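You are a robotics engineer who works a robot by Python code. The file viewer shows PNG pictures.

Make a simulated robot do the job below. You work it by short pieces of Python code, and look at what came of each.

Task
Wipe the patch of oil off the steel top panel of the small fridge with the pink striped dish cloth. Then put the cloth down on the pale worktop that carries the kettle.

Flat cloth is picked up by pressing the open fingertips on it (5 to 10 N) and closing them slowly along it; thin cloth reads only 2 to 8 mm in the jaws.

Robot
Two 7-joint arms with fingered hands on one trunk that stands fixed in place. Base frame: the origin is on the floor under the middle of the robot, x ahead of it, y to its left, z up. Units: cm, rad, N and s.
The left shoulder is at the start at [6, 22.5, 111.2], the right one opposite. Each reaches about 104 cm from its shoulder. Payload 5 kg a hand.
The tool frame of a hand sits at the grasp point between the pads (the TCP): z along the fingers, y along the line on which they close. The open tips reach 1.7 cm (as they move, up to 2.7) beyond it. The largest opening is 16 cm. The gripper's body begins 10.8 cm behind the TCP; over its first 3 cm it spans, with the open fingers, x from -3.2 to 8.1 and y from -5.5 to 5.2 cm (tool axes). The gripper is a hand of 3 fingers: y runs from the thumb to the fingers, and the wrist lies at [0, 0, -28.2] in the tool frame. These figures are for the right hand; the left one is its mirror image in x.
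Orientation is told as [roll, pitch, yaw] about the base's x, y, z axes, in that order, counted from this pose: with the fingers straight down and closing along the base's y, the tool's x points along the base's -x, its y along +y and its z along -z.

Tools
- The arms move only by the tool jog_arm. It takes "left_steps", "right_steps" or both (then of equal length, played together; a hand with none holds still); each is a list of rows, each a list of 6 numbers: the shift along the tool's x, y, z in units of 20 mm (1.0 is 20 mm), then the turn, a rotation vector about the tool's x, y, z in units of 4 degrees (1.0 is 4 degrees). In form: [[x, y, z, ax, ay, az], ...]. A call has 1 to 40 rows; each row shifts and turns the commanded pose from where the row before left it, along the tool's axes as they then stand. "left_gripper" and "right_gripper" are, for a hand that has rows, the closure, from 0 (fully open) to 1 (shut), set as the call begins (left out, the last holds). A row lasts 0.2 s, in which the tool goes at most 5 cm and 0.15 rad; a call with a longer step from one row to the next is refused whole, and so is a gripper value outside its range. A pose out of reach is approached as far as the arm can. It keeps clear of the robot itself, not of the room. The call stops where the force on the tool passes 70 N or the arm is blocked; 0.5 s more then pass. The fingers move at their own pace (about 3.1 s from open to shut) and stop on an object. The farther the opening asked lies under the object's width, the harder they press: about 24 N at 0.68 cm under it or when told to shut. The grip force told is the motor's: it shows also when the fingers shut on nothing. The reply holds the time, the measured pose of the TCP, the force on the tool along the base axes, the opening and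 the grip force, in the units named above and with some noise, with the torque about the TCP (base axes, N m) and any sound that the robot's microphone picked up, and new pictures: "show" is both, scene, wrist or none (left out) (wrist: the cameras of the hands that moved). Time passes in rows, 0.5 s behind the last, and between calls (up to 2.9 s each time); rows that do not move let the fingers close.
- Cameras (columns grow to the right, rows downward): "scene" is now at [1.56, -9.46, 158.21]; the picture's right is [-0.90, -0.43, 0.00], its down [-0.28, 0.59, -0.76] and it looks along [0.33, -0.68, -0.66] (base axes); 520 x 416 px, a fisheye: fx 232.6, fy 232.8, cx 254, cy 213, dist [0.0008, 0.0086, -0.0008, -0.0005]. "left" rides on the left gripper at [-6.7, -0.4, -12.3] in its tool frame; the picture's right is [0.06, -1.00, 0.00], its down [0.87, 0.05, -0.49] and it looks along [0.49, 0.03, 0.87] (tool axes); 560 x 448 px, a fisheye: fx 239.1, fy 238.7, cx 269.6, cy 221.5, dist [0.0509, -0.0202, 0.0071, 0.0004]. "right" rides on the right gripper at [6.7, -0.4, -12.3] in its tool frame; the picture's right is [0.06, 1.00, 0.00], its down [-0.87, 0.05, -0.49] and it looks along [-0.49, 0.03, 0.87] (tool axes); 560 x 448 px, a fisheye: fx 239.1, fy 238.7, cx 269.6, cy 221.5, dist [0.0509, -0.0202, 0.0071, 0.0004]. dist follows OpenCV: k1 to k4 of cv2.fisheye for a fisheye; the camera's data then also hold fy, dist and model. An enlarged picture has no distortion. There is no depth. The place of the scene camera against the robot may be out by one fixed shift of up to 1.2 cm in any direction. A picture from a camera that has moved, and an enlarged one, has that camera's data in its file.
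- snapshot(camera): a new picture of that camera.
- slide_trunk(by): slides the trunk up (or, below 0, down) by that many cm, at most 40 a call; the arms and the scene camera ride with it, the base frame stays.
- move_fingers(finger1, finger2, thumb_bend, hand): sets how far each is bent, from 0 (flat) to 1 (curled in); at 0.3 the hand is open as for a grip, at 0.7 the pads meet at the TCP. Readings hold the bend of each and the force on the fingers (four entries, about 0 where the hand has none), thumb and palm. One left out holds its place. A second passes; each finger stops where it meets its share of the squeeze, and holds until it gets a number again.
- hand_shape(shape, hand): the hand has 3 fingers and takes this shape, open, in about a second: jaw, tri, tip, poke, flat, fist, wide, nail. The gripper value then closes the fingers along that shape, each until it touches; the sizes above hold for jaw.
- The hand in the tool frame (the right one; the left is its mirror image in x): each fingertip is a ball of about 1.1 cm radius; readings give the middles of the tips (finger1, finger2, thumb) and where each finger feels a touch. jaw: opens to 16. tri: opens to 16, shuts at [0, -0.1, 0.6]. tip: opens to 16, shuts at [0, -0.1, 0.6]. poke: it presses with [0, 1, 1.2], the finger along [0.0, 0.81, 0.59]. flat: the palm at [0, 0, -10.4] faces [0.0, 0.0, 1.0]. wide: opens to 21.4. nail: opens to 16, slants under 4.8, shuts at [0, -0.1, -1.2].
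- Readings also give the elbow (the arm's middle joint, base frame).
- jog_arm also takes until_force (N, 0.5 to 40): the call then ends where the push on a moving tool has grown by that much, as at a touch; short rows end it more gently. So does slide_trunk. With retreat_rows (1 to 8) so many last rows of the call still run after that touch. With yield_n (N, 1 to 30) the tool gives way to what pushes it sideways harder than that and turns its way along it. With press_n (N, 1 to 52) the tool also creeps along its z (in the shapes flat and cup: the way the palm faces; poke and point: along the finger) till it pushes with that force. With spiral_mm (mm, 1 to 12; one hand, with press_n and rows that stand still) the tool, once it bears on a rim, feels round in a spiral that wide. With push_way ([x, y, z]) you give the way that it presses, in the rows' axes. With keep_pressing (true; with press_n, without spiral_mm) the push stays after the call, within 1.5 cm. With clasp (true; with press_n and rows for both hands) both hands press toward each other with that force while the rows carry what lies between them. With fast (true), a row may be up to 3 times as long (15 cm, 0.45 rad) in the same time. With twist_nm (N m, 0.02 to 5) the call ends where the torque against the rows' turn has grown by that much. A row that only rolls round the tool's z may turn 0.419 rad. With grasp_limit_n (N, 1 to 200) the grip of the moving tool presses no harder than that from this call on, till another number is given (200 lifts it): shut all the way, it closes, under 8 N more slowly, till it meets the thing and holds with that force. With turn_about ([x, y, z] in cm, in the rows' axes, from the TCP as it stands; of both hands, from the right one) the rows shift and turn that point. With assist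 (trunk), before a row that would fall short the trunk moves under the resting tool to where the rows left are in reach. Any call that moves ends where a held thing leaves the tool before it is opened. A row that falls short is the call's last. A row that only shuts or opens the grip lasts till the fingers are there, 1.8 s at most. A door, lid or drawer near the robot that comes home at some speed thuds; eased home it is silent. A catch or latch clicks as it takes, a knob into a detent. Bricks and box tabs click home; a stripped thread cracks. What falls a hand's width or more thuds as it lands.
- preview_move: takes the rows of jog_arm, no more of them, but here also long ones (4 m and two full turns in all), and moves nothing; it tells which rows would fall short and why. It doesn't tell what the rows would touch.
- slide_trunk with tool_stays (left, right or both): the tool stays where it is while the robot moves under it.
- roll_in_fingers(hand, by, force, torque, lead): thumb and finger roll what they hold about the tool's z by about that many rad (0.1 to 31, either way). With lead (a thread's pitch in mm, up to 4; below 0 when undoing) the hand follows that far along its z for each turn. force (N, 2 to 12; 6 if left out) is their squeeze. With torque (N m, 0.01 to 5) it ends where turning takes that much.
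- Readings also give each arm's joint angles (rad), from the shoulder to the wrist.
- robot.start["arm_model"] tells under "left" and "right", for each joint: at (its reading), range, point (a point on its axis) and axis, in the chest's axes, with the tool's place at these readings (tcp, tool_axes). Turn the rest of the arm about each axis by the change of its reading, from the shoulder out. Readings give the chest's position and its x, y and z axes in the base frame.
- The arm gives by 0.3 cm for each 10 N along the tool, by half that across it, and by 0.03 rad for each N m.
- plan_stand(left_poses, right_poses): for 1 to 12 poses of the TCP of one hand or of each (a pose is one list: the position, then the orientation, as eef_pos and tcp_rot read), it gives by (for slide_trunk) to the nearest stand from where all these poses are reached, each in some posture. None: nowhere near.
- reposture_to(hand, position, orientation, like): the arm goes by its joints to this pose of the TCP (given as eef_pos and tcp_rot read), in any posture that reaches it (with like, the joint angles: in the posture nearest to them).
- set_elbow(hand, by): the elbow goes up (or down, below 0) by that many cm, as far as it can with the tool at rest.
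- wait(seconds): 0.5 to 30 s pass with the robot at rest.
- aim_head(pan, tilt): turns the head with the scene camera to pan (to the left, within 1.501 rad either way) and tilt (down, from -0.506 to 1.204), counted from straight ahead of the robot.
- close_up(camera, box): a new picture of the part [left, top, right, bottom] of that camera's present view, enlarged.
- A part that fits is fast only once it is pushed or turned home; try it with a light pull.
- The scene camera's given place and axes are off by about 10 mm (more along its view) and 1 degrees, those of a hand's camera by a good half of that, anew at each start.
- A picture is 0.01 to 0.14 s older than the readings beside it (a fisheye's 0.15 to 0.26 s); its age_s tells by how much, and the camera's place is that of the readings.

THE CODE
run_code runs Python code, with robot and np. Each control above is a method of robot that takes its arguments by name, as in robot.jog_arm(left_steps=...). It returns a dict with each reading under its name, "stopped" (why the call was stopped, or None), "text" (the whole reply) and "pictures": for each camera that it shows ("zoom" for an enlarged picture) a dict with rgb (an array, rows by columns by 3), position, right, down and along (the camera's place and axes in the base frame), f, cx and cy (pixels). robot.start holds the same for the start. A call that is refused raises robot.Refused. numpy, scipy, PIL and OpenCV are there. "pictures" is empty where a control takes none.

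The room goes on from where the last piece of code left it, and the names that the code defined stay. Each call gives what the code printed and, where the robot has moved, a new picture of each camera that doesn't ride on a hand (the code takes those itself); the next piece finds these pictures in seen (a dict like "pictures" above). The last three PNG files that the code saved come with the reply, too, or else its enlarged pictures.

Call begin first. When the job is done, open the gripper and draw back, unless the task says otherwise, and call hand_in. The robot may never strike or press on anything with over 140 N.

Request:
begin()

```text
The code runs in /workdir/runs/start0.
clock: 0.0
left_eef_pos: [59.72, -2.25, 110.47]
left_tcp_rot: [0.001, 0.001, 0.002]
left_force: [-0.1, -0.8, 0.0]
left_ft_torque: [-0.01, -0.03, -0.04]
left_opening: 15.98
left_finger_force: 0.1
left_shape: jaw
left_bend: [0.3, 0.3, 0.3]
left_finger forces: [0.1, 0.0, 0.0, 0.0, 0.1, 0.1]
left_fingertips: [[-1.55, 9.11, 0.54], [1.54, 9.09, 0.59], [0.03, -9.21, 0.48]]
left_joint angles: [-0.686, 0.716, -0.243, 1.285, -0.621, 1.581, 1.641]
left_elbow: [29.15, 15.48, 143.5]
right_eef_pos: [31.52, -48.95, 114.4]
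right_tcp_rot: [0.0, 0.0, -0.002]
right_force: [-0.3, 0.5, 0.0]
right_ft_torque: [-0.04, 0.0, -0.02]
right_opening: 15.98
right_finger_force: 0.1
right_shape: jaw
right_bend: [0.3, 0.3, 0.3]
right_finger forces: [0.1, 0.0, 0.0, 0.0, 0.0, 0.0]
right_fingertips: [[1.52, 8.99, 0.71], [-1.5, 8.96, 0.68], [0.03, -9.17, 0.52]]
right_joint angles: [0.66, -0.258, 0.119, 1.974, -0.712, 1.485, -2.477]
right_elbow: [0.94, -32.18, 150.1]
trunk travel left (down, up): [-50.0, 9.0]
chest position: [0.12, 0.01, 111.21]
chest axes: [[1.0, -0.0002, -0.0001], [0.0002, 1.0, 0.0001], [0.0001, -0.0001, 1.0]]
head pan, tilt: [-1.122, 0.714]
at 0 s; pictures: scene
```

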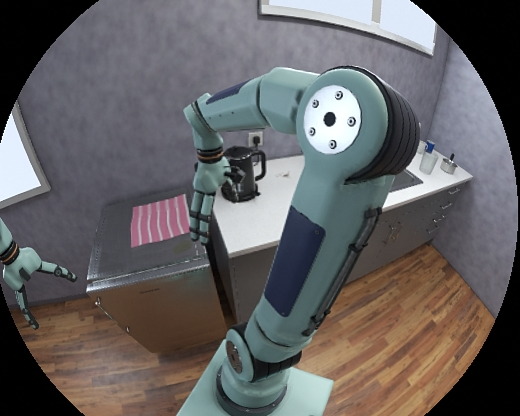

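```python
print(robot.start.keys())
for k,v in robot.start.items():
    if k not in('pictures','text'): print(k, v)
p=robot.start['pictures']['scene']; print({k:v for k,v in p.items() if k!='rgb'})
from PIL import Image
r=robot.close_up(camera='scene',box=[70,160,240,300])
Image.fromarray(r['pictures']['zoom']['rgb']).save('a.png')
print({k:v for k,v in r['pictures']['zoom'].items() if k!='rgb'})
r=robot.snapshot(camera='right'); Image.fromarray(r['pictures']['right']['rgb']).save('b.png')
print({k:v for k,v in r['pictures']['right'].items() if k!='rgb'})
r=robot.snapshot(camera='left'); Image.fromarray(r['pictures']['left']['rgb']).save('c.png')
```

```text
dict_keys(['stopped', 'text', 'clock', 'left_eef_pos', 'left_tcp_rot', 'left_force', 'left_ft_torque', 'left_opening', 'left_finger_force', 'left_shape', 'left_bend', 'left_finger forces', 'left_fingertips', 'left_joint angles', 'left_elbow', 'right_eef_pos', 'right_tcp_rot', 'right_force', 'right_ft_torque', 'right_opening', 'right_finger_force', 'right_shape', 'right_bend', 'right_finger forces', 'right_fingertips', 'right_joint angles', 'right_elbow', 'trunk travel left (down, up)', 'chest position', 'chest axes', 'head pan, tilt', 'pictures', 'arm_model'])
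stopped None
clock 0.0
left_eef_pos [59.72, -2.25, 110.47]
left_tcp_rot [0.001, 0.001, 0.002]
left_force [-0.1, -0.8, 0.0]
left_ft_torque [-0.01, -0.03, -0.04]
left_opening 15.98
left_finger_force 0.1
left_shape jaw
left_bend [0.3, 0.3, 0.3]
left_finger forces [0.1, 0.0, 0.0, 0.0, 0.1, 0.1]
left_fingertips [[-1.55, 9.11, 0.54], [1.54, 9.09, 0.59], [0.03, -9.21, 0.48]]
left_joint angles [-0.686, 0.716, -0.243, 1.285, -0.621, 1.581, 1.641]
left_elbow [29.15, 15.48, 143.5]
right_eef_pos [31.52, -48.95, 114.4]
right_tcp_rot [0.0, 0.0, -0.002]
right_force [-0.3, 0.5, 0.0]
right_ft_torque [-0.04, 0.0, -0.02]
right_opening 15.98
right_finger_force 0.1
right_shape jaw
right_bend [0.3, 0.3, 0.3]
right_finger forces [0.1, 0.0, 0.0, 0.0, 0.0, 0.0]
right_fingertips [[1.52, 8.99, 0.71], [-1.5, 8.96, 0.68], [0.03, -9.17, 0.52]]
right_joint angles [0.66, -0.258, 0.119, 1.974, -0.712, 1.485, -2.477]
right_elbow [0.94, -32.18, 150.1]
trunk travel left (down, up) [-50.0, 9.0]
chest position [0.12, 0.01, 111.21]
chest axes [[1.0, -0.0002, -0.0001], [0.0002, 1.0, 0.0001], [0.0001, -0.0001, 1.0]]
head pan, tilt [-1.122, 0.714]
arm_model {'left': {'at': [-0.68679, 0.71593, -0.2433, 1.28474, -0.62151, 1.58127, 1.64096], 'range': [[-2.25147, 2.25147], [-1.46608, 2.05949], [-2.56563, 2.56563], [0.03491, 2.56563], [-2.86234, 2.86234], [-2.86234, 2.86234], [-3.00197, 3.00197]], 'point': [[5.99, 16.64, -16.04], [5.99, 22.49, 0.01], [12.11, 20.9, 10.27], [29.18, 15.32, 32.25], [39.7, 9.73, 33.24], [59.71, -2.22, 27.42], [59.71, -2.22, 20.42]], 'axis': [[-0.0001, 0.343, 0.9394], [0.6341, 0.7264, -0.2652], [-0.5075, 0.1321, -0.8515], [0.4748, 0.8675, -0.1484], [-0.833, 0.4974, 0.2423], [0.0608, 0.8638, 0.5001], [0.0, 0.0001, 1.0]], 'slides': [False, False, False, False, False, False, False], 'tcp': [59.71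, -2.22, -0.75], 'tool_axes': [[-1.0, 0.0001, 0.0], [0.0001, 1.0, -0.0001], [0.0, -0.0001, -1.0]]}, 'right': {'at': [0.65956, -0.25744, 0.11833, 1.97309, -0.71297, 1.48528, -2.47732], 'range': [[-2.25147, 2.25147], [-1.46608, 2.05949], [-2.56563, 2.56563], [0.03491, 2.56563], [-2.86234, 2.86234], [-2.86234, 2.86234], [-3.00197, 3.00197]], 'point': [[5.99, -16.62, -16.03], [5.99, -22.47, 0.01], [3.57, -24.7, 11.6], [1.14, -32.04, 38.91], [11.23, -38.47, 38.91], [31.5, -48.93, 31.36], [31.5, -48.93, 24.36]], 'axis': [[0.0001, 0.3428, -0.9394], [0.6127, 0.7424, 0.271], [-0.2013, -0.1849, 0.9619], [0.5181, 0.8133, 0.2648], [0.8437, -0.4353, -0.3141], [0.682, 0.5337, -0.5], [0.0001, 0.0001, -1.0]], 'slides': [False, False, False, False, False, False, False], 'tcp': [31.5, -48.92, 3.19], 'tool_axes': [[-1.0, 0.0003, -0.0001], [0.0003, 1.0, 0.0001], [0.0001, 0.0001, -1.0]]}}
{'position': array([  1.56,  -9.46, 158.21]), 'right': array([-0.9008, -0.4343,  0.    ]), 'down': array([-0.2844,  0.59  , -0.7557]), 'along': array([ 0.3281, -0.6807, -0.655 ]), 'f': 232.6, 'cx': 254.0, 'cy': 213.0, 'fy': 232.8, 'dist': array([ 0.0008,  0.0086, -0.0008, -0.0005]), 'model': 'fisheye', 'age_s': 0.24}
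{'position': array([  1.56,  -9.46, 158.21]), 'right': array([-0.9008, -0.4343,  0.    ]), 'down': array([-0.2844,  0.59  , -0.7557]), 'along': array([ 0.3281, -0.6807, -0.655 ]), 'f': 513.6, 'cx': 550.8, 'cy': 205.8, 'age_s': 0.24}
{'position': array([ 25.04, -49.33, 126.81]), 'right': array([-6.130e-02,  9.981e-01, -7.000e-04]), 'down': array([0.8691, 0.0537, 0.4916]), 'along': array([ 0.4907,  0.0295, -0.8708]), 'f': 239.1, 'cx': 269.6, 'cy': 221.5, 'fy': 238.7, 'dist': array([ 0.0509, -0.0202,  0.0071,  0.0004]), 'model': 'fisheye', 'age_s': 0.208}
at 0 s; pictures: a.png, b.png, c.png
```

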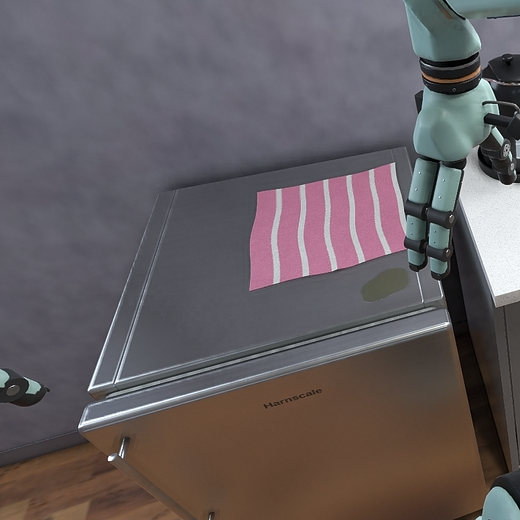

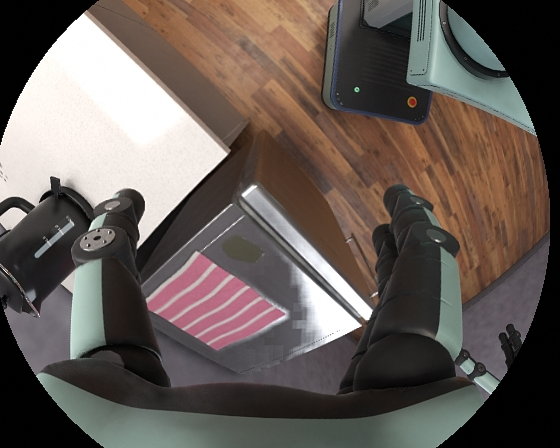

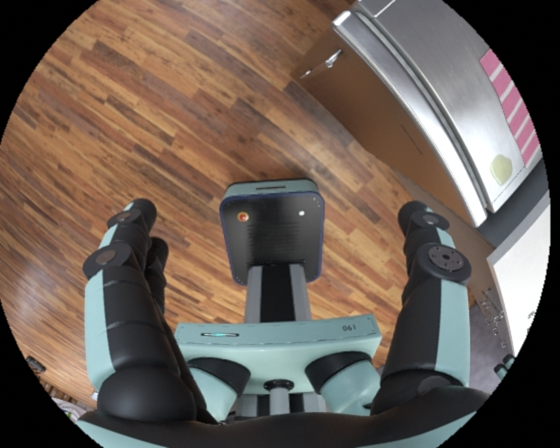

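```python
import cv2
from scipy.spatial.transform import Rotation as Rot
def ray(p,u,v):
    if p.get('model')=='fisheye':
        K=np.array([[p['f'],0,p['cx']],[0,p['fy'],p['cy']],[0,0,1.]])
        x=(u-p['cx'])/p['f']; y=(v-p['cy'])/p['fy']; td=np.hypot(x,y); k=p['dist']; t=td
        for i in range(30):
            t=t-(t*(1+k[0]*t**2+k[1]*t**4+k[2]*t**6+k[3]*t**8)-td)/(1+3*k[0]*t**2+5*k[1]*t**4+7*k[2]*t**6+9*k[3]*t**8)
        s=np.sin(t)/max(td,1e-9); d=np.array([x*s,y*s,np.cos(t)])
    else:
        d=np.array([(u-p['cx'])/p['f'],(v-p['cy'])/p.get('fy',p['f']),1.])
    w=d[0]*np.array(p['right'])+d[1]*np.array(p['down'])+d[2]*np.array(p['along'])
    return np.array(p['position']),w/np.linalg.norm(w)
def proj(p,P):
    P=np.atleast_2d(P)-p['position']
    x,y,z=P@p['right'],P@p['down'],P@p['along']
    if p.get('model')=='fisheye':
        r=np.hypot(x,y); t=np.arctan2(r,z); k=p['dist']
        td=t*(1+k[0]*t**2+k[1]*t**4+k[2]*t**6+k[3]*t**8)
        return np.stack([p['cx']+p['f']*td*x/np.maximum(r,1e-9),p['cy']+p['fy']*td*y/np.maximum(r,1e-9)],1)
    return np.stack([p['cx']+p['f']*x/z,p['cy']+p['f']*y/z],1)
def onz(p,u,v,z):
    o,d=ray(p,u,v); return o+d*(z-o[2])/d[2]
def tri(*obs):
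    A=np.zeros((3,3));b=np.zeros(3);rs=[ray(*o) for o in obs]
    for o,d in rs:
        M=np.eye(3)-np.outer(d,d);A+=M;b+=M@o
    P=np.linalg.solve(A,b)
    return P.round(1),[round(float(np.linalg.norm(np.cross(P-o,d))),2) for o,d in rs]
def ortho(p,z,x0,x1,y0,y1,s=10,grid=5):
    # top view: picture up = +x, picture left = +y
    xs=np.arange(x1,x0,-1/s); ys=np.arange(y1,y0,-1/s)
    X,Y=np.meshgrid(xs,ys,indexing='ij')
    uv=proj(p,np.stack([X.ravel(),Y.ravel(),np.full(X.size,z)],1)).astype(np.float32)
    im=cv2.remap(p['rgb'],uv[:,0].reshape(X.shape),uv[:,1].reshape(X.shape),cv2.INTER_CUBIC)
    if grid:
        for x in range(int(np.ceil(x0/grid))*grid,int(x1),grid):
            r=int((x1-x)*s); cv2.putText(im,str(x),(0,r),0,0.35,(255,255,0),1)
            for y in range(int(np.ceil(y0/grid))*grid,int(y1),grid):
                c=int((y1-y)*s); cv2.circle(im,(c,r),1,(0,255,255),-1)
        for y in range(int(np.ceil(y0/grid))*grid,int(y1),grid):
            cv2.putText(im,str(y),(int((y1-y)*s)-10,10),0,0.35,(255,255,0),1)
    return im
def save(im,n): Image.fromarray(im).save(n)
Z0=robot.close_up(camera='scene',box=[70,160,240,300])['pictures']['zoom']
R0=robot.snapshot(camera='right')['pictures']['right']
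L0=robot.snapshot(camera='left')['pictures']['left']
S0=robot.start['pictures']['scene']
print('oil',tri((Z0,385,284),(R0,243,248),(L0,501,169)))
print('c1',tri((Z0,249,291),(R0,288,315),(L0,490,48)))
print('c2',tri((Z0,257,192),(R0,218,350)))
print('worktop corner',tri((Z0,497,301),(R0,230,152)))
print('door corner',tri((Z0,448,318),(R0,249,186),(L0,480,220)))
print('door corner2',tri((Z0,83,422),(R0,372,313),(L0,341,17)))
```

```text
oil (array([ 55.5, -52.6,  85.2]), [0.72, 0.62, 0.35])
c1 (array([ 77.9, -41.1,  85.7]), [1.2, 0.69, 1.72])
c2 (array([102.7, -62.7,  82.9]), [0.12, 0.12])
worktop corner (array([ 33.9, -55.2,  89. ]), [0.1, 0.1])
door corner (array([ 41.8, -52. ,  83.8]), [0.41, 0.35, 0.14])
door corner2 (array([ 80. , -13.7,  83.2]), [1.54, 0.88, 0.89])
at 0 s; pictures: 005_zoom.png
```

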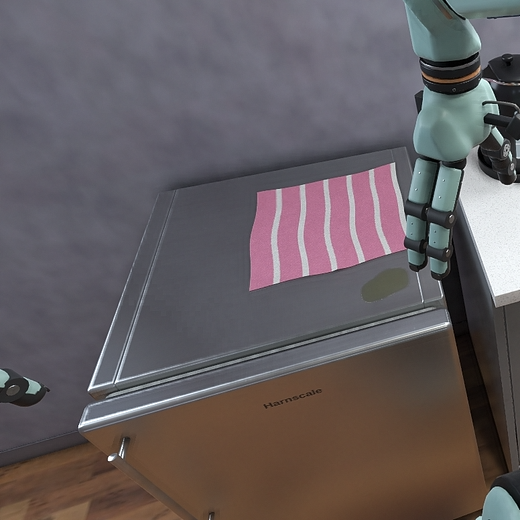

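```python
save(ortho(R0,85,0,120,-115,-5,s=7),'a.png')
save(ortho(Z0,85,0,120,-115,-5,s=7),'b.png')
save(ortho(S0,89,-60,80,-135,-25,s=6),'c.png')
```

```text
at 0 s; pictures: a.png, b.png, c.png
```

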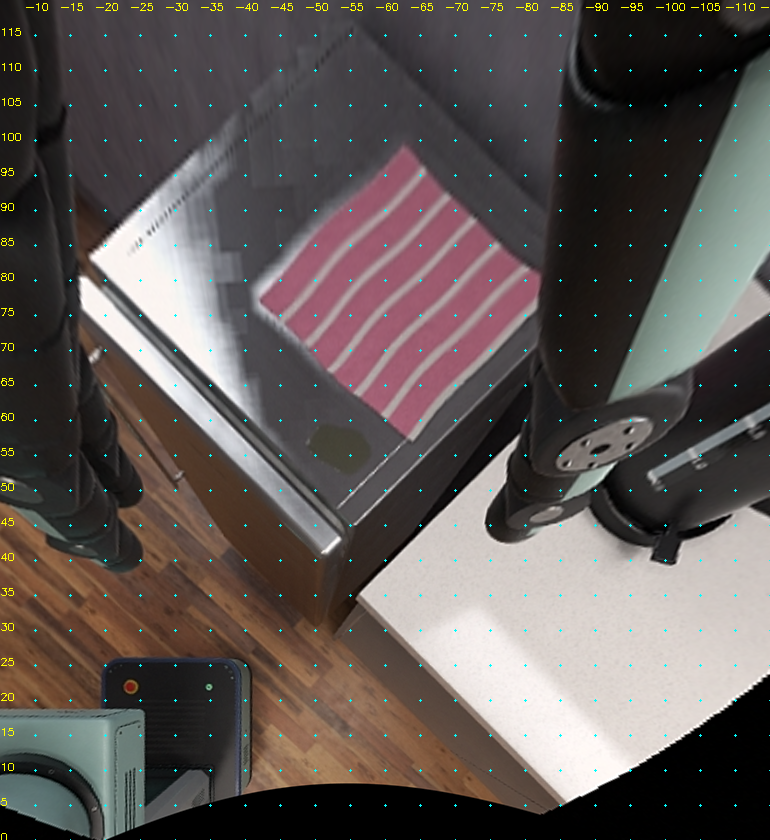

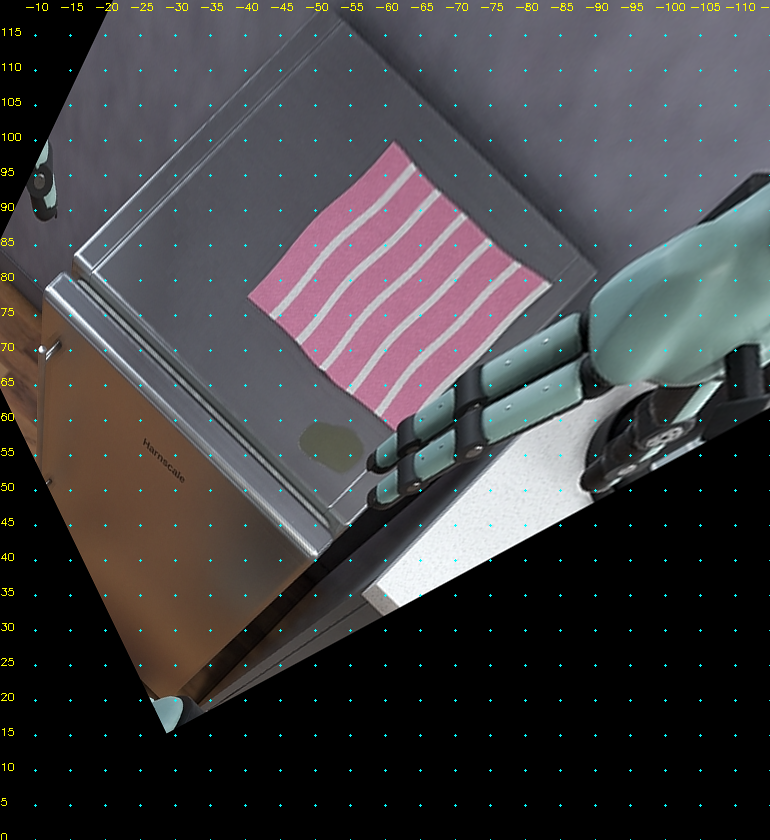

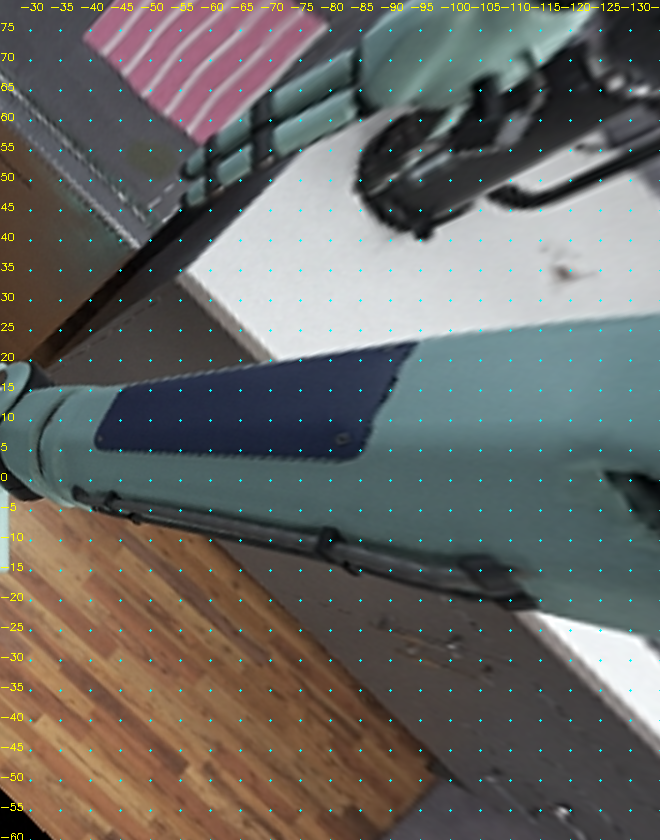

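```python
RB=np.diag([-1.,1,-1])
def Rm(rpy): return Rot.from_euler('xyz',rpy).as_matrix()@RB
def rpy_of(R): return Rot.from_matrix(R@RB).as_euler('xyz')
last=robot.wait(seconds=0.5)
def st(r,h='right'):
    global last
    last=r
    print('t',r['clock'],'stop',r['stopped'],'pos',r[h+'_eef_pos'],'rot',r[h+'_tcp_rot'],'F',r[h+'_force'],'open',r[h+'_opening'],'gf',r[h+'_finger_force'])
    return r
def rows_to(p0,R0_,p1,R1,step=3.0,astep=0.1,n=None):
    p0=np.array(p0,float);p1=np.array(p1,float)
    rv=Rot.from_matrix(R0_.T@R1).as_rotvec()
    if n is None: n=max(1,int(np.ceil(max(np.linalg.norm(p1-p0)/step,np.linalg.norm(rv)/astep))))
    rows=[];R=R0_.copy();dR=Rot.from_rotvec(rv/n).as_matrix()
    for i in range(n):
        rows.append([float(a) for a in list(R.T@(p1-p0)/n/2)+list(rv/n/np.radians(4))]);R=R@dR
    return rows
def cur(h='right'): return np.array(last[h+'_eef_pos']),Rm(last[h+'_tcp_rot'])
def go(p,rpy=None,h='right',step=3.0,astep=0.1,preview=False,**kw):
    p0,R0_=cur(h); R1=R0_ if rpy is None else (rpy if np.shape(rpy)==(3,3) else Rm(rpy))
    rows=rows_to(p0,R0_,p,R1,step,astep)
    if preview: 
        r=robot.preview_move(**{h+'_steps':rows}); print(r['text']); return r
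    return st(robot.jog_arm(**{h+'_steps':rows},**kw),h)
def snap(c): return robot.snapshot(camera=c)['pictures'][c]
def zoom(c,box): return robot.close_up(camera=c,box=box)['pictures']['zoom']
go([52,-50,104],[0,0,-0.785],preview=True)
for P in ([70,-60,86],[68,-58,86],[66,-60,86],[74,-60,86]):
    go(P,[0,0,-0.785],preview=True)
    print(robot.plan_stand(right_poses=[P+[0,0,-0.785]])['text'])
```

```text
every row is in reach
right fingertips at the last pose, as now bent (base frame): [[57.3, -42.5, 103.3], [59.4, -44.7, 103.3], [45.5, -56.5, 103.5]]
every row is in reach
right fingertips at the last pose, as now bent (base frame): [[75.3, -52.5, 85.3], [77.4, -54.6, 85.3], [63.5, -66.5, 85.5]]
by: None
every row is in reach
right fingertips at the last pose, as now bent (base frame): [[73.3, -50.5, 85.4], [75.4, -52.6, 85.4], [61.5, -64.4, 85.6]]
by: 0.0
every row is in reach
right fingertips at the last pose, as now bent (base frame): [[71.3, -52.4, 85.4], [73.4, -54.6, 85.4], [59.5, -66.4, 85.6]]
by: 0.0
right hand would fall short: row 18 (row 18: the arm is stretched; short by 2.0 cm and 0.035 rad; no clear posture reaches the last pose from here; it does with the tool turned by [0.0, -0.524, 0.0] rad about the base axes; with assist the robot looks for a place from which the rows are in reach)
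right fingertips at the last pose, as now bent (base frame): [[79.3, -52.5, 85.2], [81.4, -54.6, 85.2], [67.5, -66.4, 85.4]]
by: None
at 1 s; pictures: scene
```

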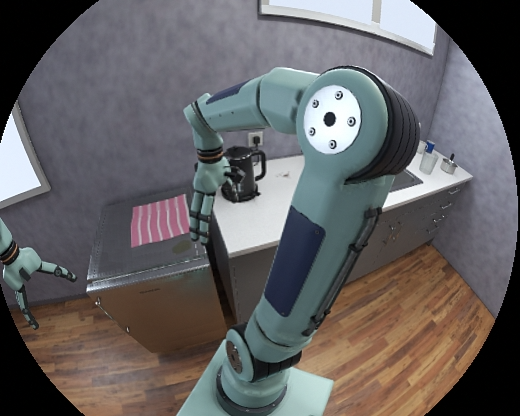

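```python
r=go([52,-50,104],[0,0,-0.785])
print(r['right_joint angles'],r['right_elbow'])
robot.wait(seconds=0.5)
R1=snap('right'); save(R1['rgb'],'a.png')
save(ortho(R1,85,35,105,-95,-25,s=12),'b.png')
```

```text
t 2.7 stop None pos [51.91, -49.9, 103.84] rot [0.003, -0.001, -0.786] F [-0.8, 0.1, 0.4] open 15.99 gf 0.1
[0.543, 0.29, 0.197, 1.637, -0.799, 1.332, -1.351] [19.05, -42.07, 143.94]
at 3 s; pictures: scene, a.png, b.png
```

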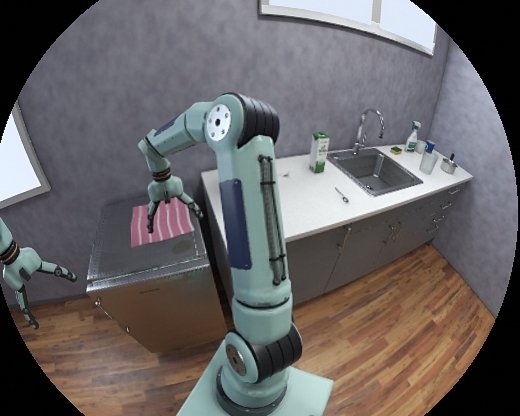

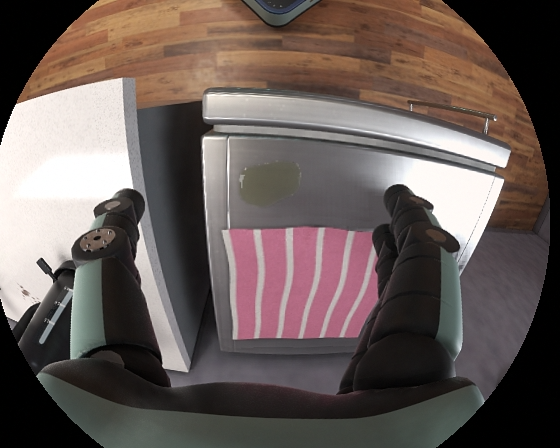

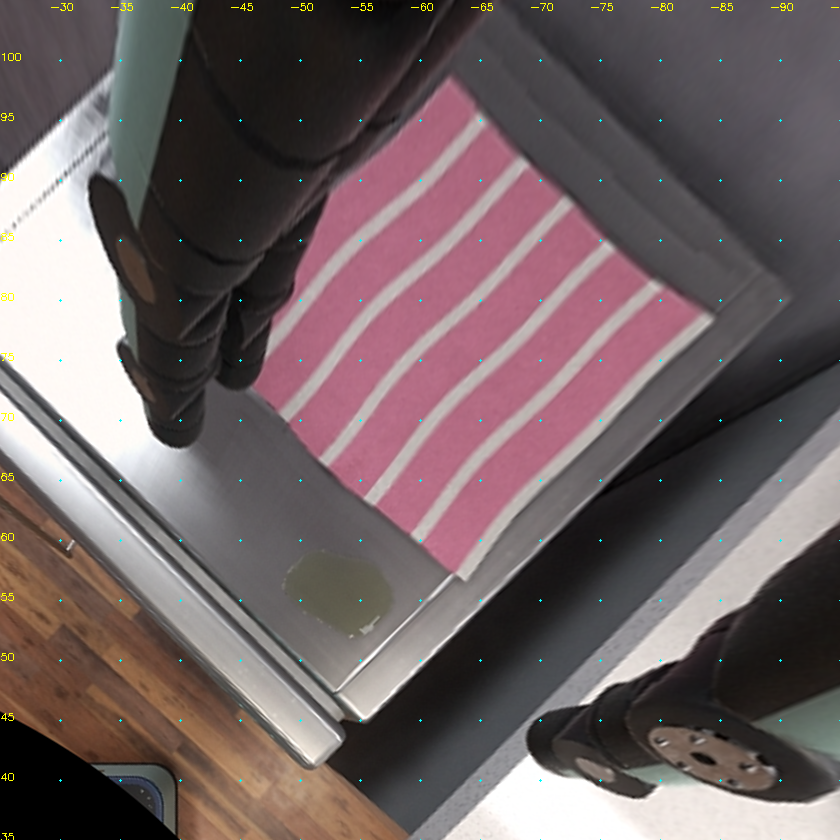

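```python
print('cloth corner',tri((R1,222,229),(R0,198,251)))
print('oil',tri((R1,270,184),(R0,243,248)))
print('worktop corner',tri((R1,123,78),(R0,230,152)))
Zw=zoom('right',[190,110,330,250]); save(Zw['rgb'],'a.png')
Zs=zoom('scene',[150,215,220,285]); save(Zs['rgb'],'b.png')
Zs2=zoom('scene',[250,110,410,260]); save(Zs2['rgb'],'c.png')
```

```text
cloth corner (array([ 56.3, -63. ,  86.1]), [0.04, 0.04])
oil (array([ 56.2, -53.4,  84.1]), [0.05, 0.05])
worktop corner (array([ 33.7, -55.1,  90.5]), [0.17, 0.17])
at 3 s; pictures: a.png, b.png, c.png
```

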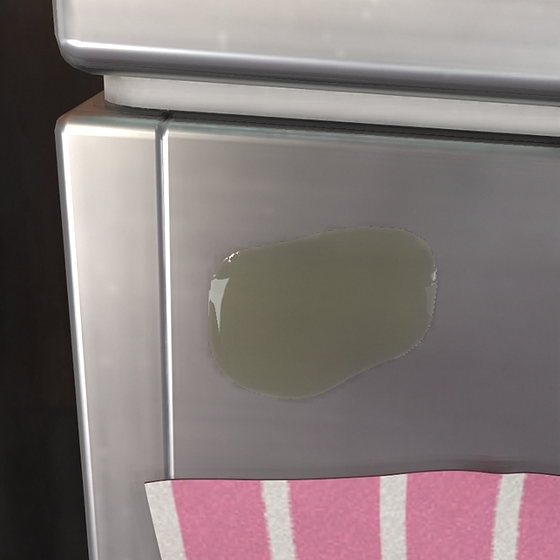

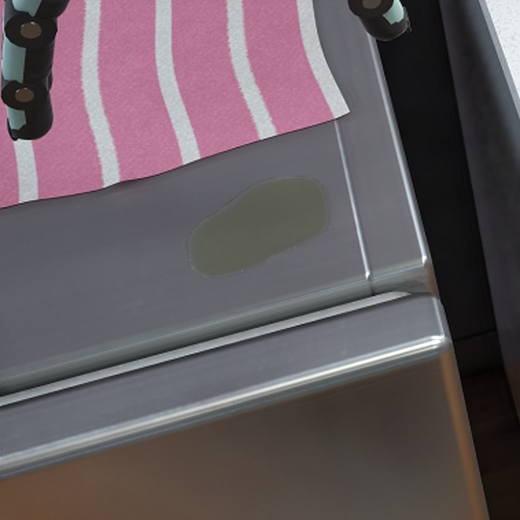

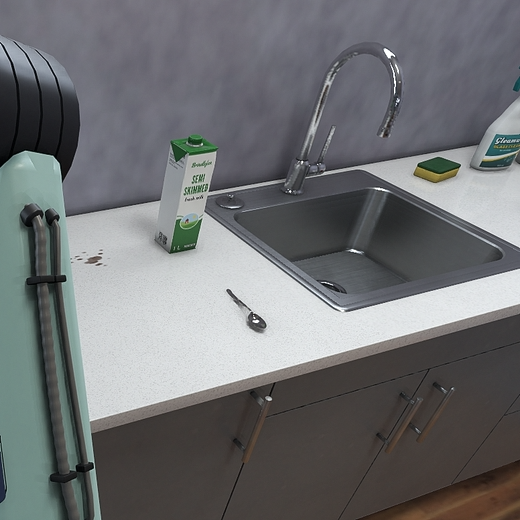

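```python
O=np.array([56,-53.1]);U=np.array([1,1])/2**.5;V=np.array([1,-1])/2**.5
def F(u,v,z): return np.array([*(O+u*U+v*V),z])
def uv(P): d=np.array(P[:2])-O; return np.array([d@U,d@V]).round(1)
def orthoF(p,z,u0=-15,u1=30,v0=-15,v1=30,s=16):
    us=np.arange(u1,u0,-1/s); vs=np.arange(v1,v0,-1/s)
    VV,UU=np.meshgrid(vs,us,indexing='ij')
    XY=O+UU.reshape(-1,1)*U+VV.reshape(-1,1)*V
    q=proj(p,np.c_[XY,np.full(len(XY),z)]).astype(np.float32)
    im=cv2.remap(p['rgb'],q[:,0].reshape(UU.shape),q[:,1].reshape(UU.shape),cv2.INTER_CUBIC)
    for v in range(int(np.ceil(v0/5))*5,int(v1),5):
        r=int((v1-v)*s); cv2.putText(im,str(v),(0,r),0,0.4,(255,255,0),1)
        for u in range(int(np.ceil(u0/5))*5,int(u1),5): cv2.circle(im,(int((u1-u)*s),r),1,(0,255,255),-1)
    for u in range(int(np.ceil(u0/5))*5,int(u1),5): cv2.putText(im,str(u),(int((u1-u)*s)-8,10),0,0.4,(255,255,0),1)
    return im
YAW=[0,0,-0.785]
r=go(F(5.5,13.8,93),YAW,step=2,right_gripper=0.25)
r=st(robot.wait(seconds=0.5)); print(r['right_joint angles'],r['right_fingertips'],r['chest position'])
R2=snap('right'); save(R2['rgb'],'a.png')
save(orthoF(R2,85),'b.png'); save(orthoF(R1,85),'c.png')
```

```text
t 6.1 stop None pos [69.68, -59.04, 93.27] rot [0.002, 0.001, -0.784] F [0.4, 0.0, 0.0] open 11.69 gf 0.0
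t 6.6 stop None pos [69.68, -59.05, 93.31] rot [0.003, -0.001, -0.784] F [0.0, -1.0, -0.2] open 11.69 gf 0.1
[0.487, 0.96, 0.106, 0.661, -0.908, 1.655, -1.67] [[1.55, 7.0, 0.62], [-1.51, 7.02, 0.61], [-0.04, -7.2, 0.54]] [0.11, 0.01, 111.21]
at 7 s; pictures: scene, a.png, b.png, c.png
```

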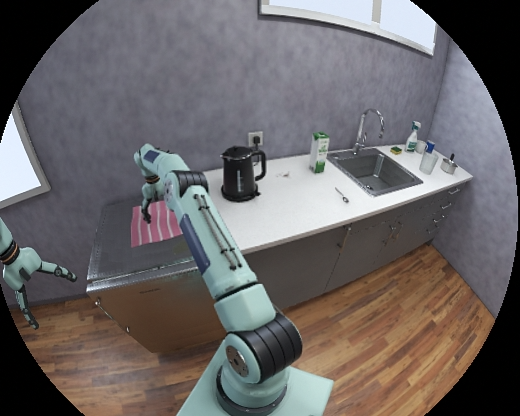

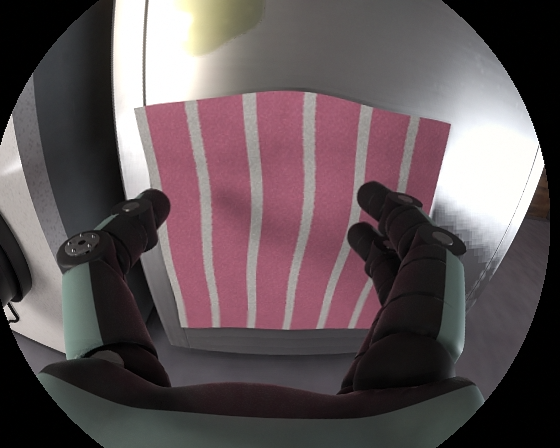

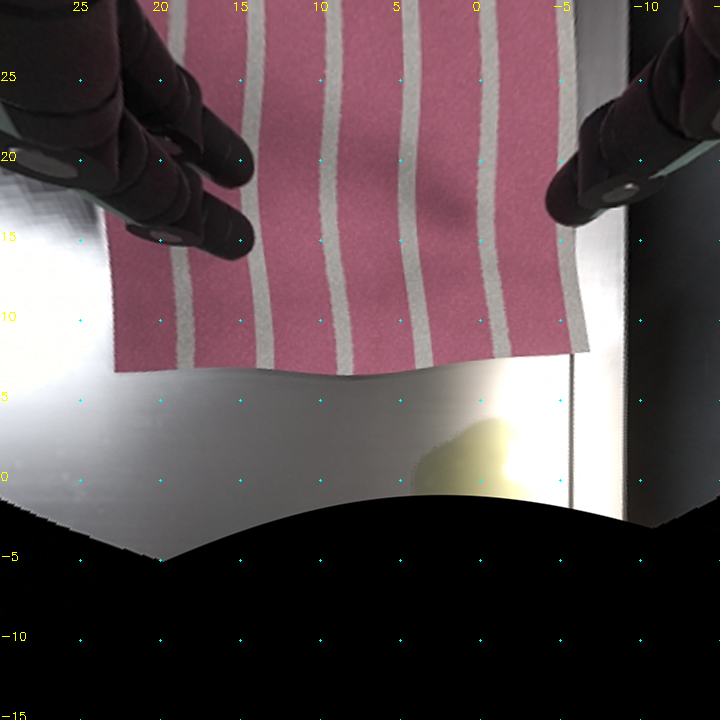

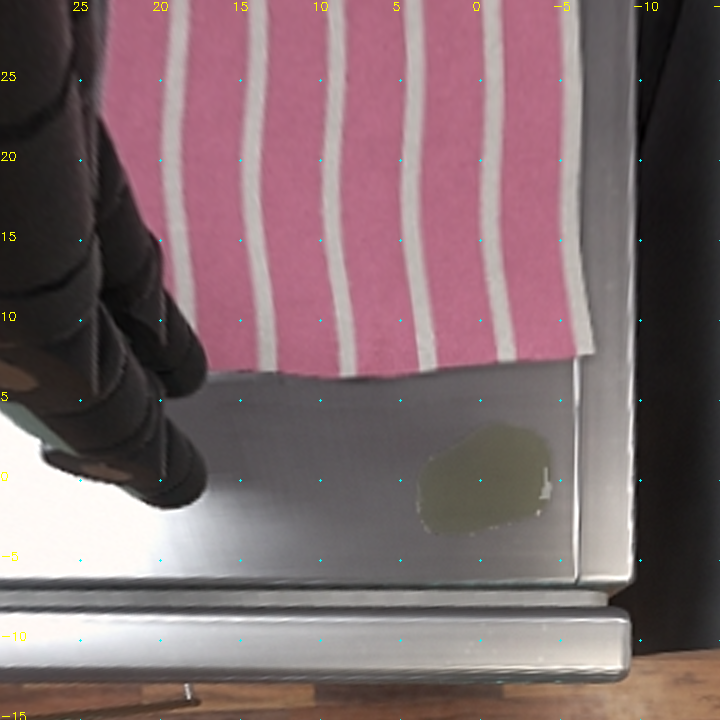

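```python
r=go(F(5.5,14.0,88.5),YAW,step=1.5)
r=st(robot.jog_arm(right_steps=[[0,0,0.1,0,0,0]]*18,until_force=3))
print(r['text'])
save(snap('right')['rgb'],'a.png')
```

```text
t 7.8 stop None pos [69.73, -59.18, 88.27] rot [-0.005, 0.002, -0.785] F [0.4, -0.1, -1.2] open 11.69 gf 0.1
t 10.2 stop stopped in row 10 (right hand): the force on the tool changed by as much as was asked; the commanded pose now lies on the row's line, as far along as the tool got pos [69.82, -59.05, 86.79] rot [-0.003, 0.001, -0.785] F [-0.5, -0.2, 2.0] open 11.69 gf 0.2
clock: 10.2
left_eef_pos: [59.72, -2.26, 110.46]
left_tcp_rot: [0.001, 0.001, 0.002]
left_force: [0.6, -1.6, -0.6]
left_ft_torque: [0.04, -0.01, 0.0]
left_opening: 15.98
left_finger_force: 0.1
left_shape: jaw
left_bend: [0.3, 0.3, 0.3]
left_finger forces: [0.0, 0.0, 0.1, 0.1, 0.1, 0.0]
left_fingertips: [[-1.55, 9.11, 0.54], [1.54, 9.09, 0.59], [0.03, -9.21, 0.48]]
left_joint angles: [-0.688, 0.717, -0.243, 1.285, -0.621, 1.581, 1.641]
left_elbow: [29.15, 15.48, 143.5]
right_eef_pos: [69.82, -59.05, 86.79]
right_tcp_rot: [-0.003, 0.001, -0.785]
right_force: [-0.5, -0.2, 2.0]
right_ft_torque: [0.09, -0.06, 0.01]
right_opening: 11.69
right_finger_force: 0.2
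right_shape: jaw
right_bend: [0.4, 0.4, 0.41]
right_finger forces: [0.0, 0.0, 0.0, 0.0, 0.1, 0.0]
right_fingertips: [[1.45, 7.09, 0.53], [-1.44, 7.05, 0.62], [-0.04, -7.2, 0.54]]
right_joint angles: [0.513, 1.03, 0.112, 0.688, -0.878, 1.534, -1.607]
right_elbow: [38.08, -44.85, 121.48]
right joints allow a turn about the tool's z of: [4.887, -1.396]
trunk travel left (down, up): [-50.0, 9.0]
chest position: [0.12, -0.0, 111.21]
chest axes: [[1.0, 0.0, -0.0001], [0.0, 1.0, 0.0001], [0.0001, -0.0001, 1.0]]
head pan, tilt: [-1.122, 0.714]
stopped in row 10 (right hand): the force on the tool changed by as much as was asked; the commanded pose now lies on the row's line, as far along as the tool got
at 10 s; pictures: scene, a.png
```

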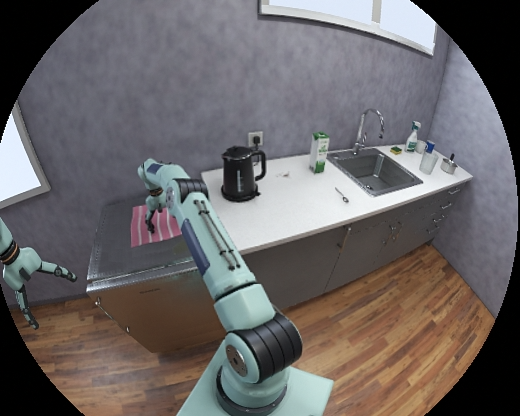

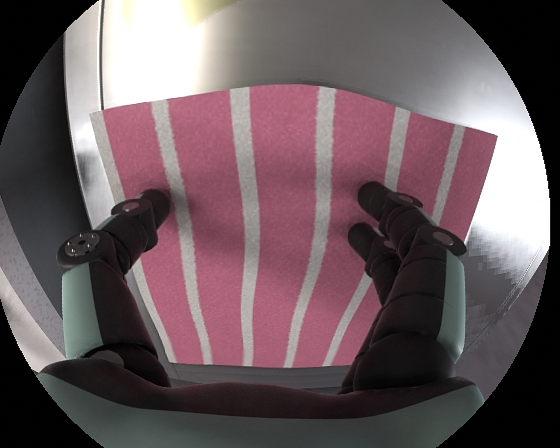

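```python
Zr=[0,0,0,0,0,0]
r=st(robot.jog_arm(right_steps=[Zr]*6,press_n=7)); print(r['right_finger forces'])
r=st(robot.jog_arm(right_steps=[Zr]*18,press_n=7,right_gripper=1.0)); print(r['right_finger forces'],r['right_fingertips'])
save(snap('right')['rgb'],'a.png')
save(zoom('scene',[110,160,230,280])['rgb'],'b.png')
```

```text
t 11.6 stop None pos [69.9, -59.1, 86.71] rot [0.004, -0.002, -0.784] F [-0.8, -0.4, 7.6] open 11.95 gf 0.1
[0.0, 0.1, 0.1, 0.0, 0.0, 0.0]
t 15.8 stop None pos [69.83, -59.05, 86.75] rot [-0.004, -0.001, -0.785] F [-0.2, 0.1, 7.9] open 3.93 gf 0.1
[0.0, 0.0, 0.1, 0.0, 0.0, 0.1] [[1.48, 2.78, 0.6], [-1.5, 3.17, 0.58], [-0.02, -3.03, 0.55]]
at 16 s; pictures: scene, a.png, b.png
```

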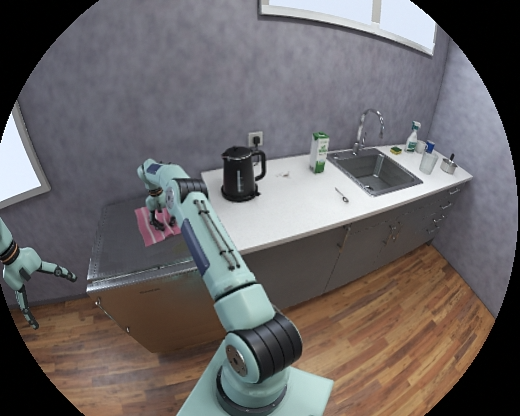

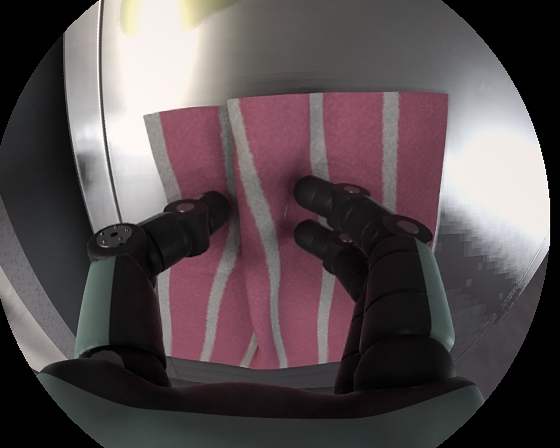

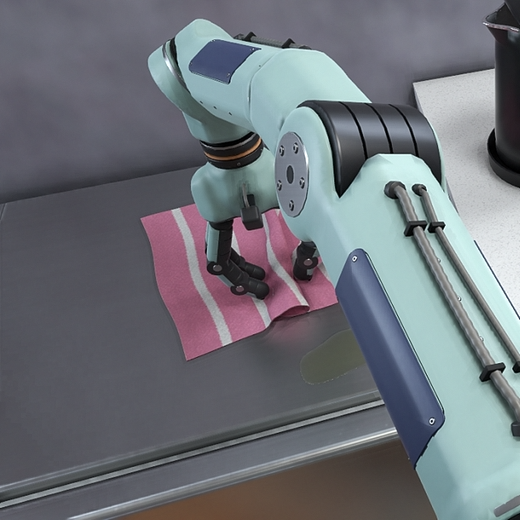

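```python
r=st(robot.jog_arm(right_steps=[Zr]*15,press_n=7,right_gripper=1.0)); print(r['right_finger forces'],r['right_fingertips'])
save(snap('right')['rgb'],'a.png')
save(zoom('scene',[120,180,210,270])['rgb'],'b.png')
```

```text
t 21.6 stop None pos [69.85, -59.04, 86.71] rot [-0.004, -0.003, -0.783] F [0.3, 0.4, 6.6] open 0.01 gf 23.9
[0.1, 0.0, 0.0, 0.0, 0.0, 0.0] [[1.52, 0.74, 0.4], [-1.5, 0.68, 0.53], [-0.07, -0.99, 0.43]]
at 22 s; pictures: scene, a.png, b.png
```

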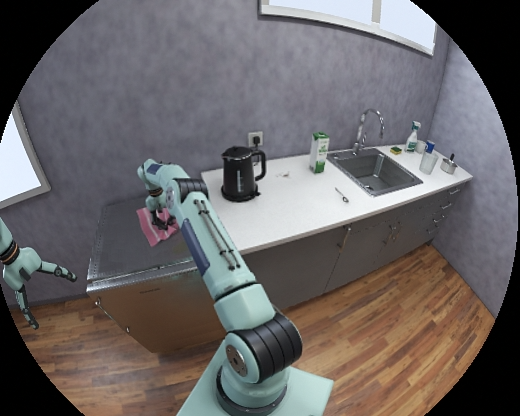

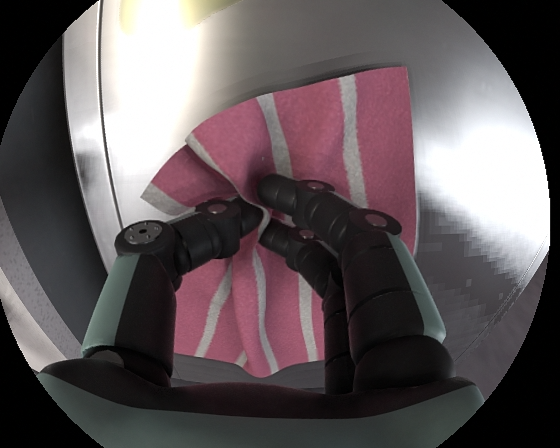

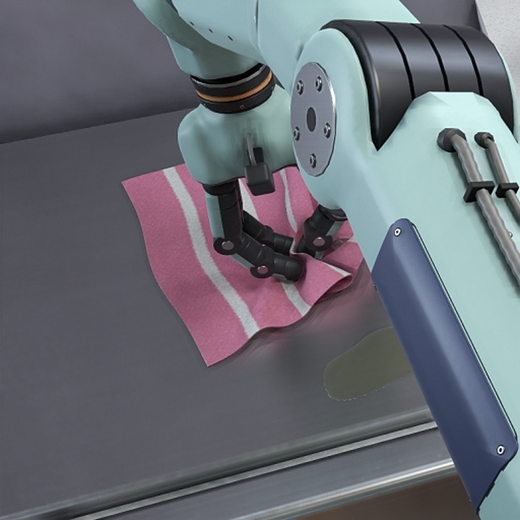

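```python
r=st(robot.jog_arm(right_steps=[[0,0,-0.3,0,0,0]]*7)); print(r['right_finger forces'],r['right_fingertips'])
robot.wait(seconds=0.5)
save(snap('right')['rgb'],'a.png')
save(zoom('scene',[120,180,210,270])['rgb'],'b.png')
save(snap('left')['rgb'],'c.png')
```

```text
t 23.5 stop None pos [69.76, -59.13, 90.58] rot [-0.005, -0.002, -0.784] F [0.7, -0.7, -0.6] open 0.01 gf 24.2
[0.0, 0.0, 0.0, 0.0, 0.1, 0.0] [[1.52, 0.74, 0.4], [-1.5, 0.68, 0.53], [-0.07, -0.99, 0.43]]
at 24 s; pictures: scene, a.png, b.png, c.png
```

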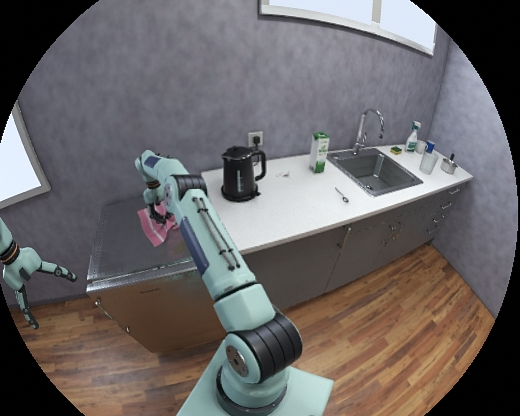

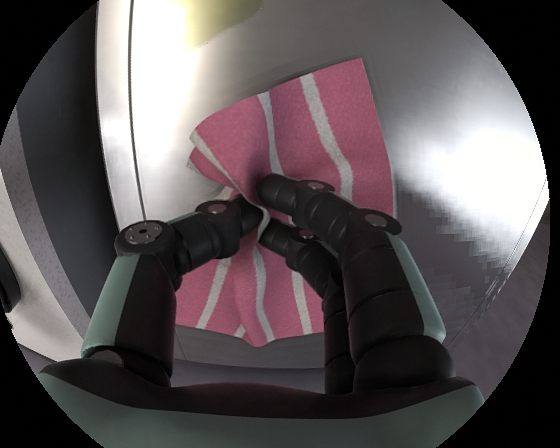

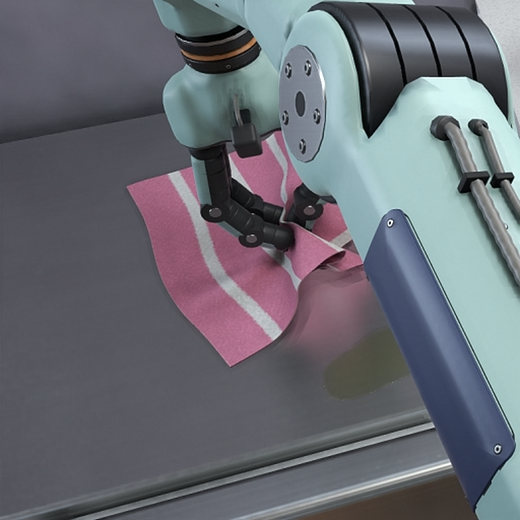

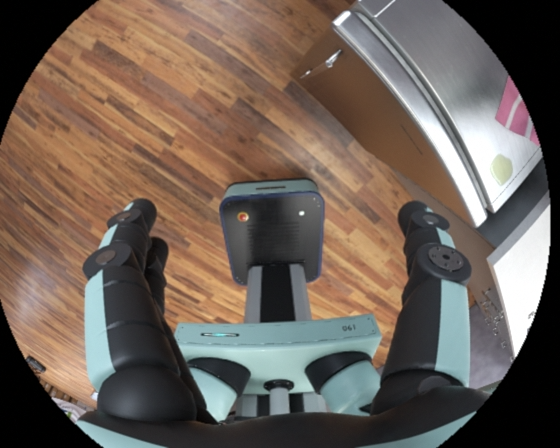

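```python
def path_rows(start,pts,step=1.0):
    rows=[];p=np.array(start,float)
    for q in pts:
        q=np.array(q,float);n=max(1,int(np.ceil(np.linalg.norm(q-p)/step)))
        d=(q-p)/n
        rows+=[[float(-d[1]/2),float(d[0]/2),0,0,0,0]]*n;p=q
    return rows
def wipe(pts,N=10,step=1.0):
    for q in pts:
        rows=path_rows(uv(last['right_eef_pos']),[q],step)
        r=st(robot.jog_arm(right_steps=rows,press_n=N)); print('   uv',uv(r['right_eef_pos']))
        if r['stopped']: break
    return r
r=go(F(5.5,13.5,87.6),YAW,step=1)
r=go(F(1,8,87.6),YAW,step=1)
r=st(robot.jog_arm(right_steps=[Zr]*8,press_n=10))
save(snap('right')['rgb'],'a.png')
r=wipe([(-3.5,4),(-3.5,-2),(5,-2)])
save(snap('right')['rgb'],'b.png')
save(zoom('scene',[130,200,220,290])['rgb'],'c.png')
```

```text
t 25.3 stop None pos [69.44, -58.73, 87.61] rot [0.003, -0.001, -0.785] F [-1.0, -0.3, 0.4] open 0.01 gf 24.3
t 27.3 stop None pos [62.37, -57.98, 87.67] rot [-0.001, 0.004, -0.785] F [-0.1, 0.4, 1.2] open 0.01 gf 24.4
t 29.2 stop None pos [62.24, -57.98, 86.78] rot [-0.001, 0.003, -0.785] F [-0.9, 1.5, 10.3] open 0.01 gf 23.6
t 30.8 stop None pos [56.6, -58.33, 86.84] rot [0.0, -0.003, -0.782] F [2.7, 0.2, 9.7] open 0.01 gf 24.3
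   uv [-3.3  4.1]
t 32.7 stop None pos [52.1, -54.31, 86.85] rot [-0.002, -0.005, -0.782] F [2.7, -2.4, 9.4] open 0.01 gf 22.9
   uv [-3.6 -1.9]
t 35.1 stop None pos [57.86, -48.21, 86.82] rot [-0.006, 0.004, -0.786] F [-3.1, -2.6, 9.7] open 0.01 gf 24.4
   uv [ 4.8 -2.1]
at 36 s; pictures: scene, a.png, b.png, c.png
```

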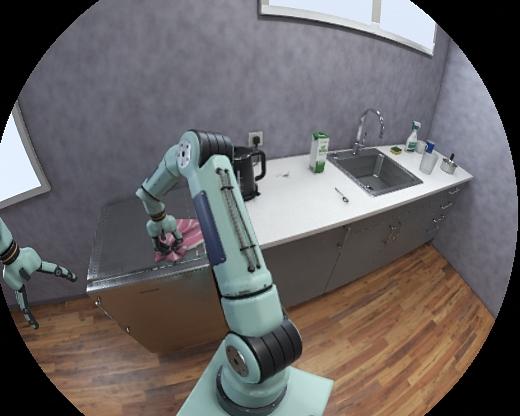

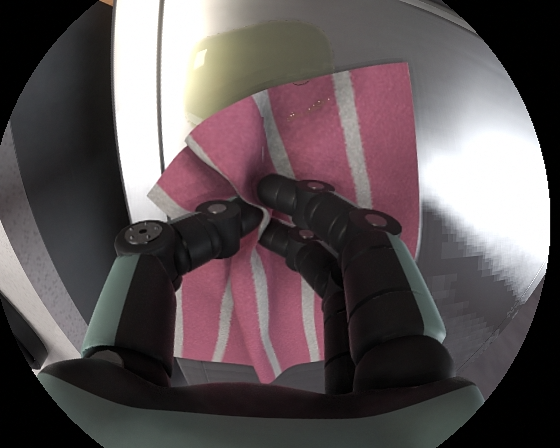

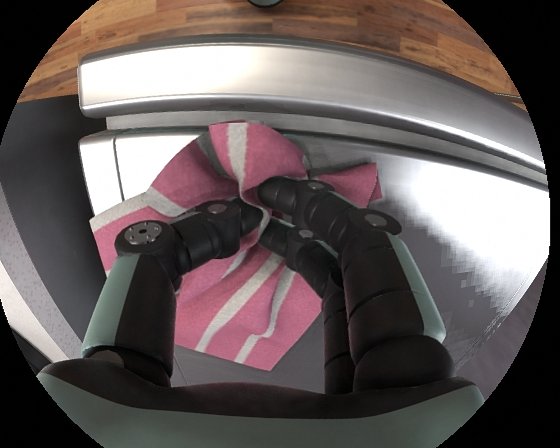

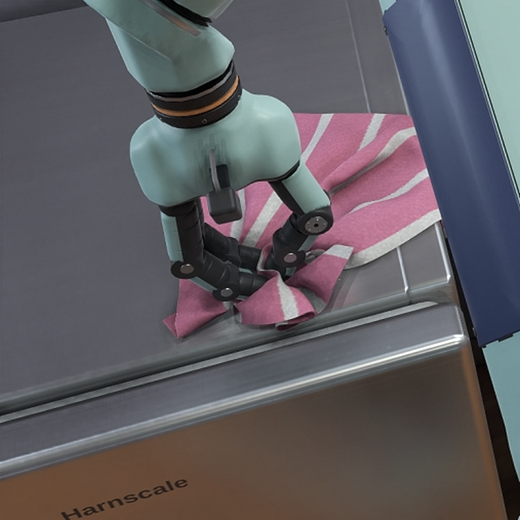

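```python
r=wipe([(5,0.3),(-4,0.3),(-4,2.5),(5,2.5)])
save(snap('right')['rgb'],'c.png')
p=np.array(last['right_eef_pos'])
r=go(p+[0,0,12],YAW,step=1.5)
r=go(F(12,8,102),YAW,step=2)
r=st(robot.wait(seconds=1))
R3=snap('right');save(R3['rgb'],'a.png')
save(zoom('scene',[130,200,220,290])['rgb'],'b.png')
```

```text
t 36.6 stop None pos [59.7, -49.57, 86.78] rot [-0.004, 0.005, -0.783] F [-3.4, 2.7, 11.9] open 0.01 gf 24.0
   uv [5.1 0.1]
t 39.2 stop None pos [53.74, -56.18, 86.82] rot [0.003, 0.002, -0.782] F [2.7, 2.4, 10.2] open 0.01 gf 23.3
   uv [-3.8  0.6]
t 40.1 stop None pos [54.7, -57.64, 86.77] rot [0.0, 0.008, -0.783] F [-2.8, 3.7, 9.7] open 0.01 gf 24.5
   uv [-4.1  2.3]
t 42.7 stop None pos [61.15, -51.61, 86.8] rot [-0.007, 0.002, -0.787] F [-1.8, -3.0, 9.8] open 0.01 gf 24.2
   uv [4.7 2.6]
t 44.6 stop None pos [61.34, -51.4, 98.45] rot [0.007, 0.003, -0.783] F [0.0, -0.4, -0.1] open 0.01 gf 24.3
t 46.2 stop None pos [70.18, -50.37, 101.9] rot [-0.006, 0.002, -0.784] F [0.1, -0.4, -0.3] open 0.01 gf 23.1
t 47.3 stop None pos [70.18, -50.38, 101.92] rot [-0.004, 0.0, -0.784] F [0.0, 0.4, -0.7] open 0.01 gf 24.0
at 48 s; pictures: scene, c.png, a.png, b.png
```

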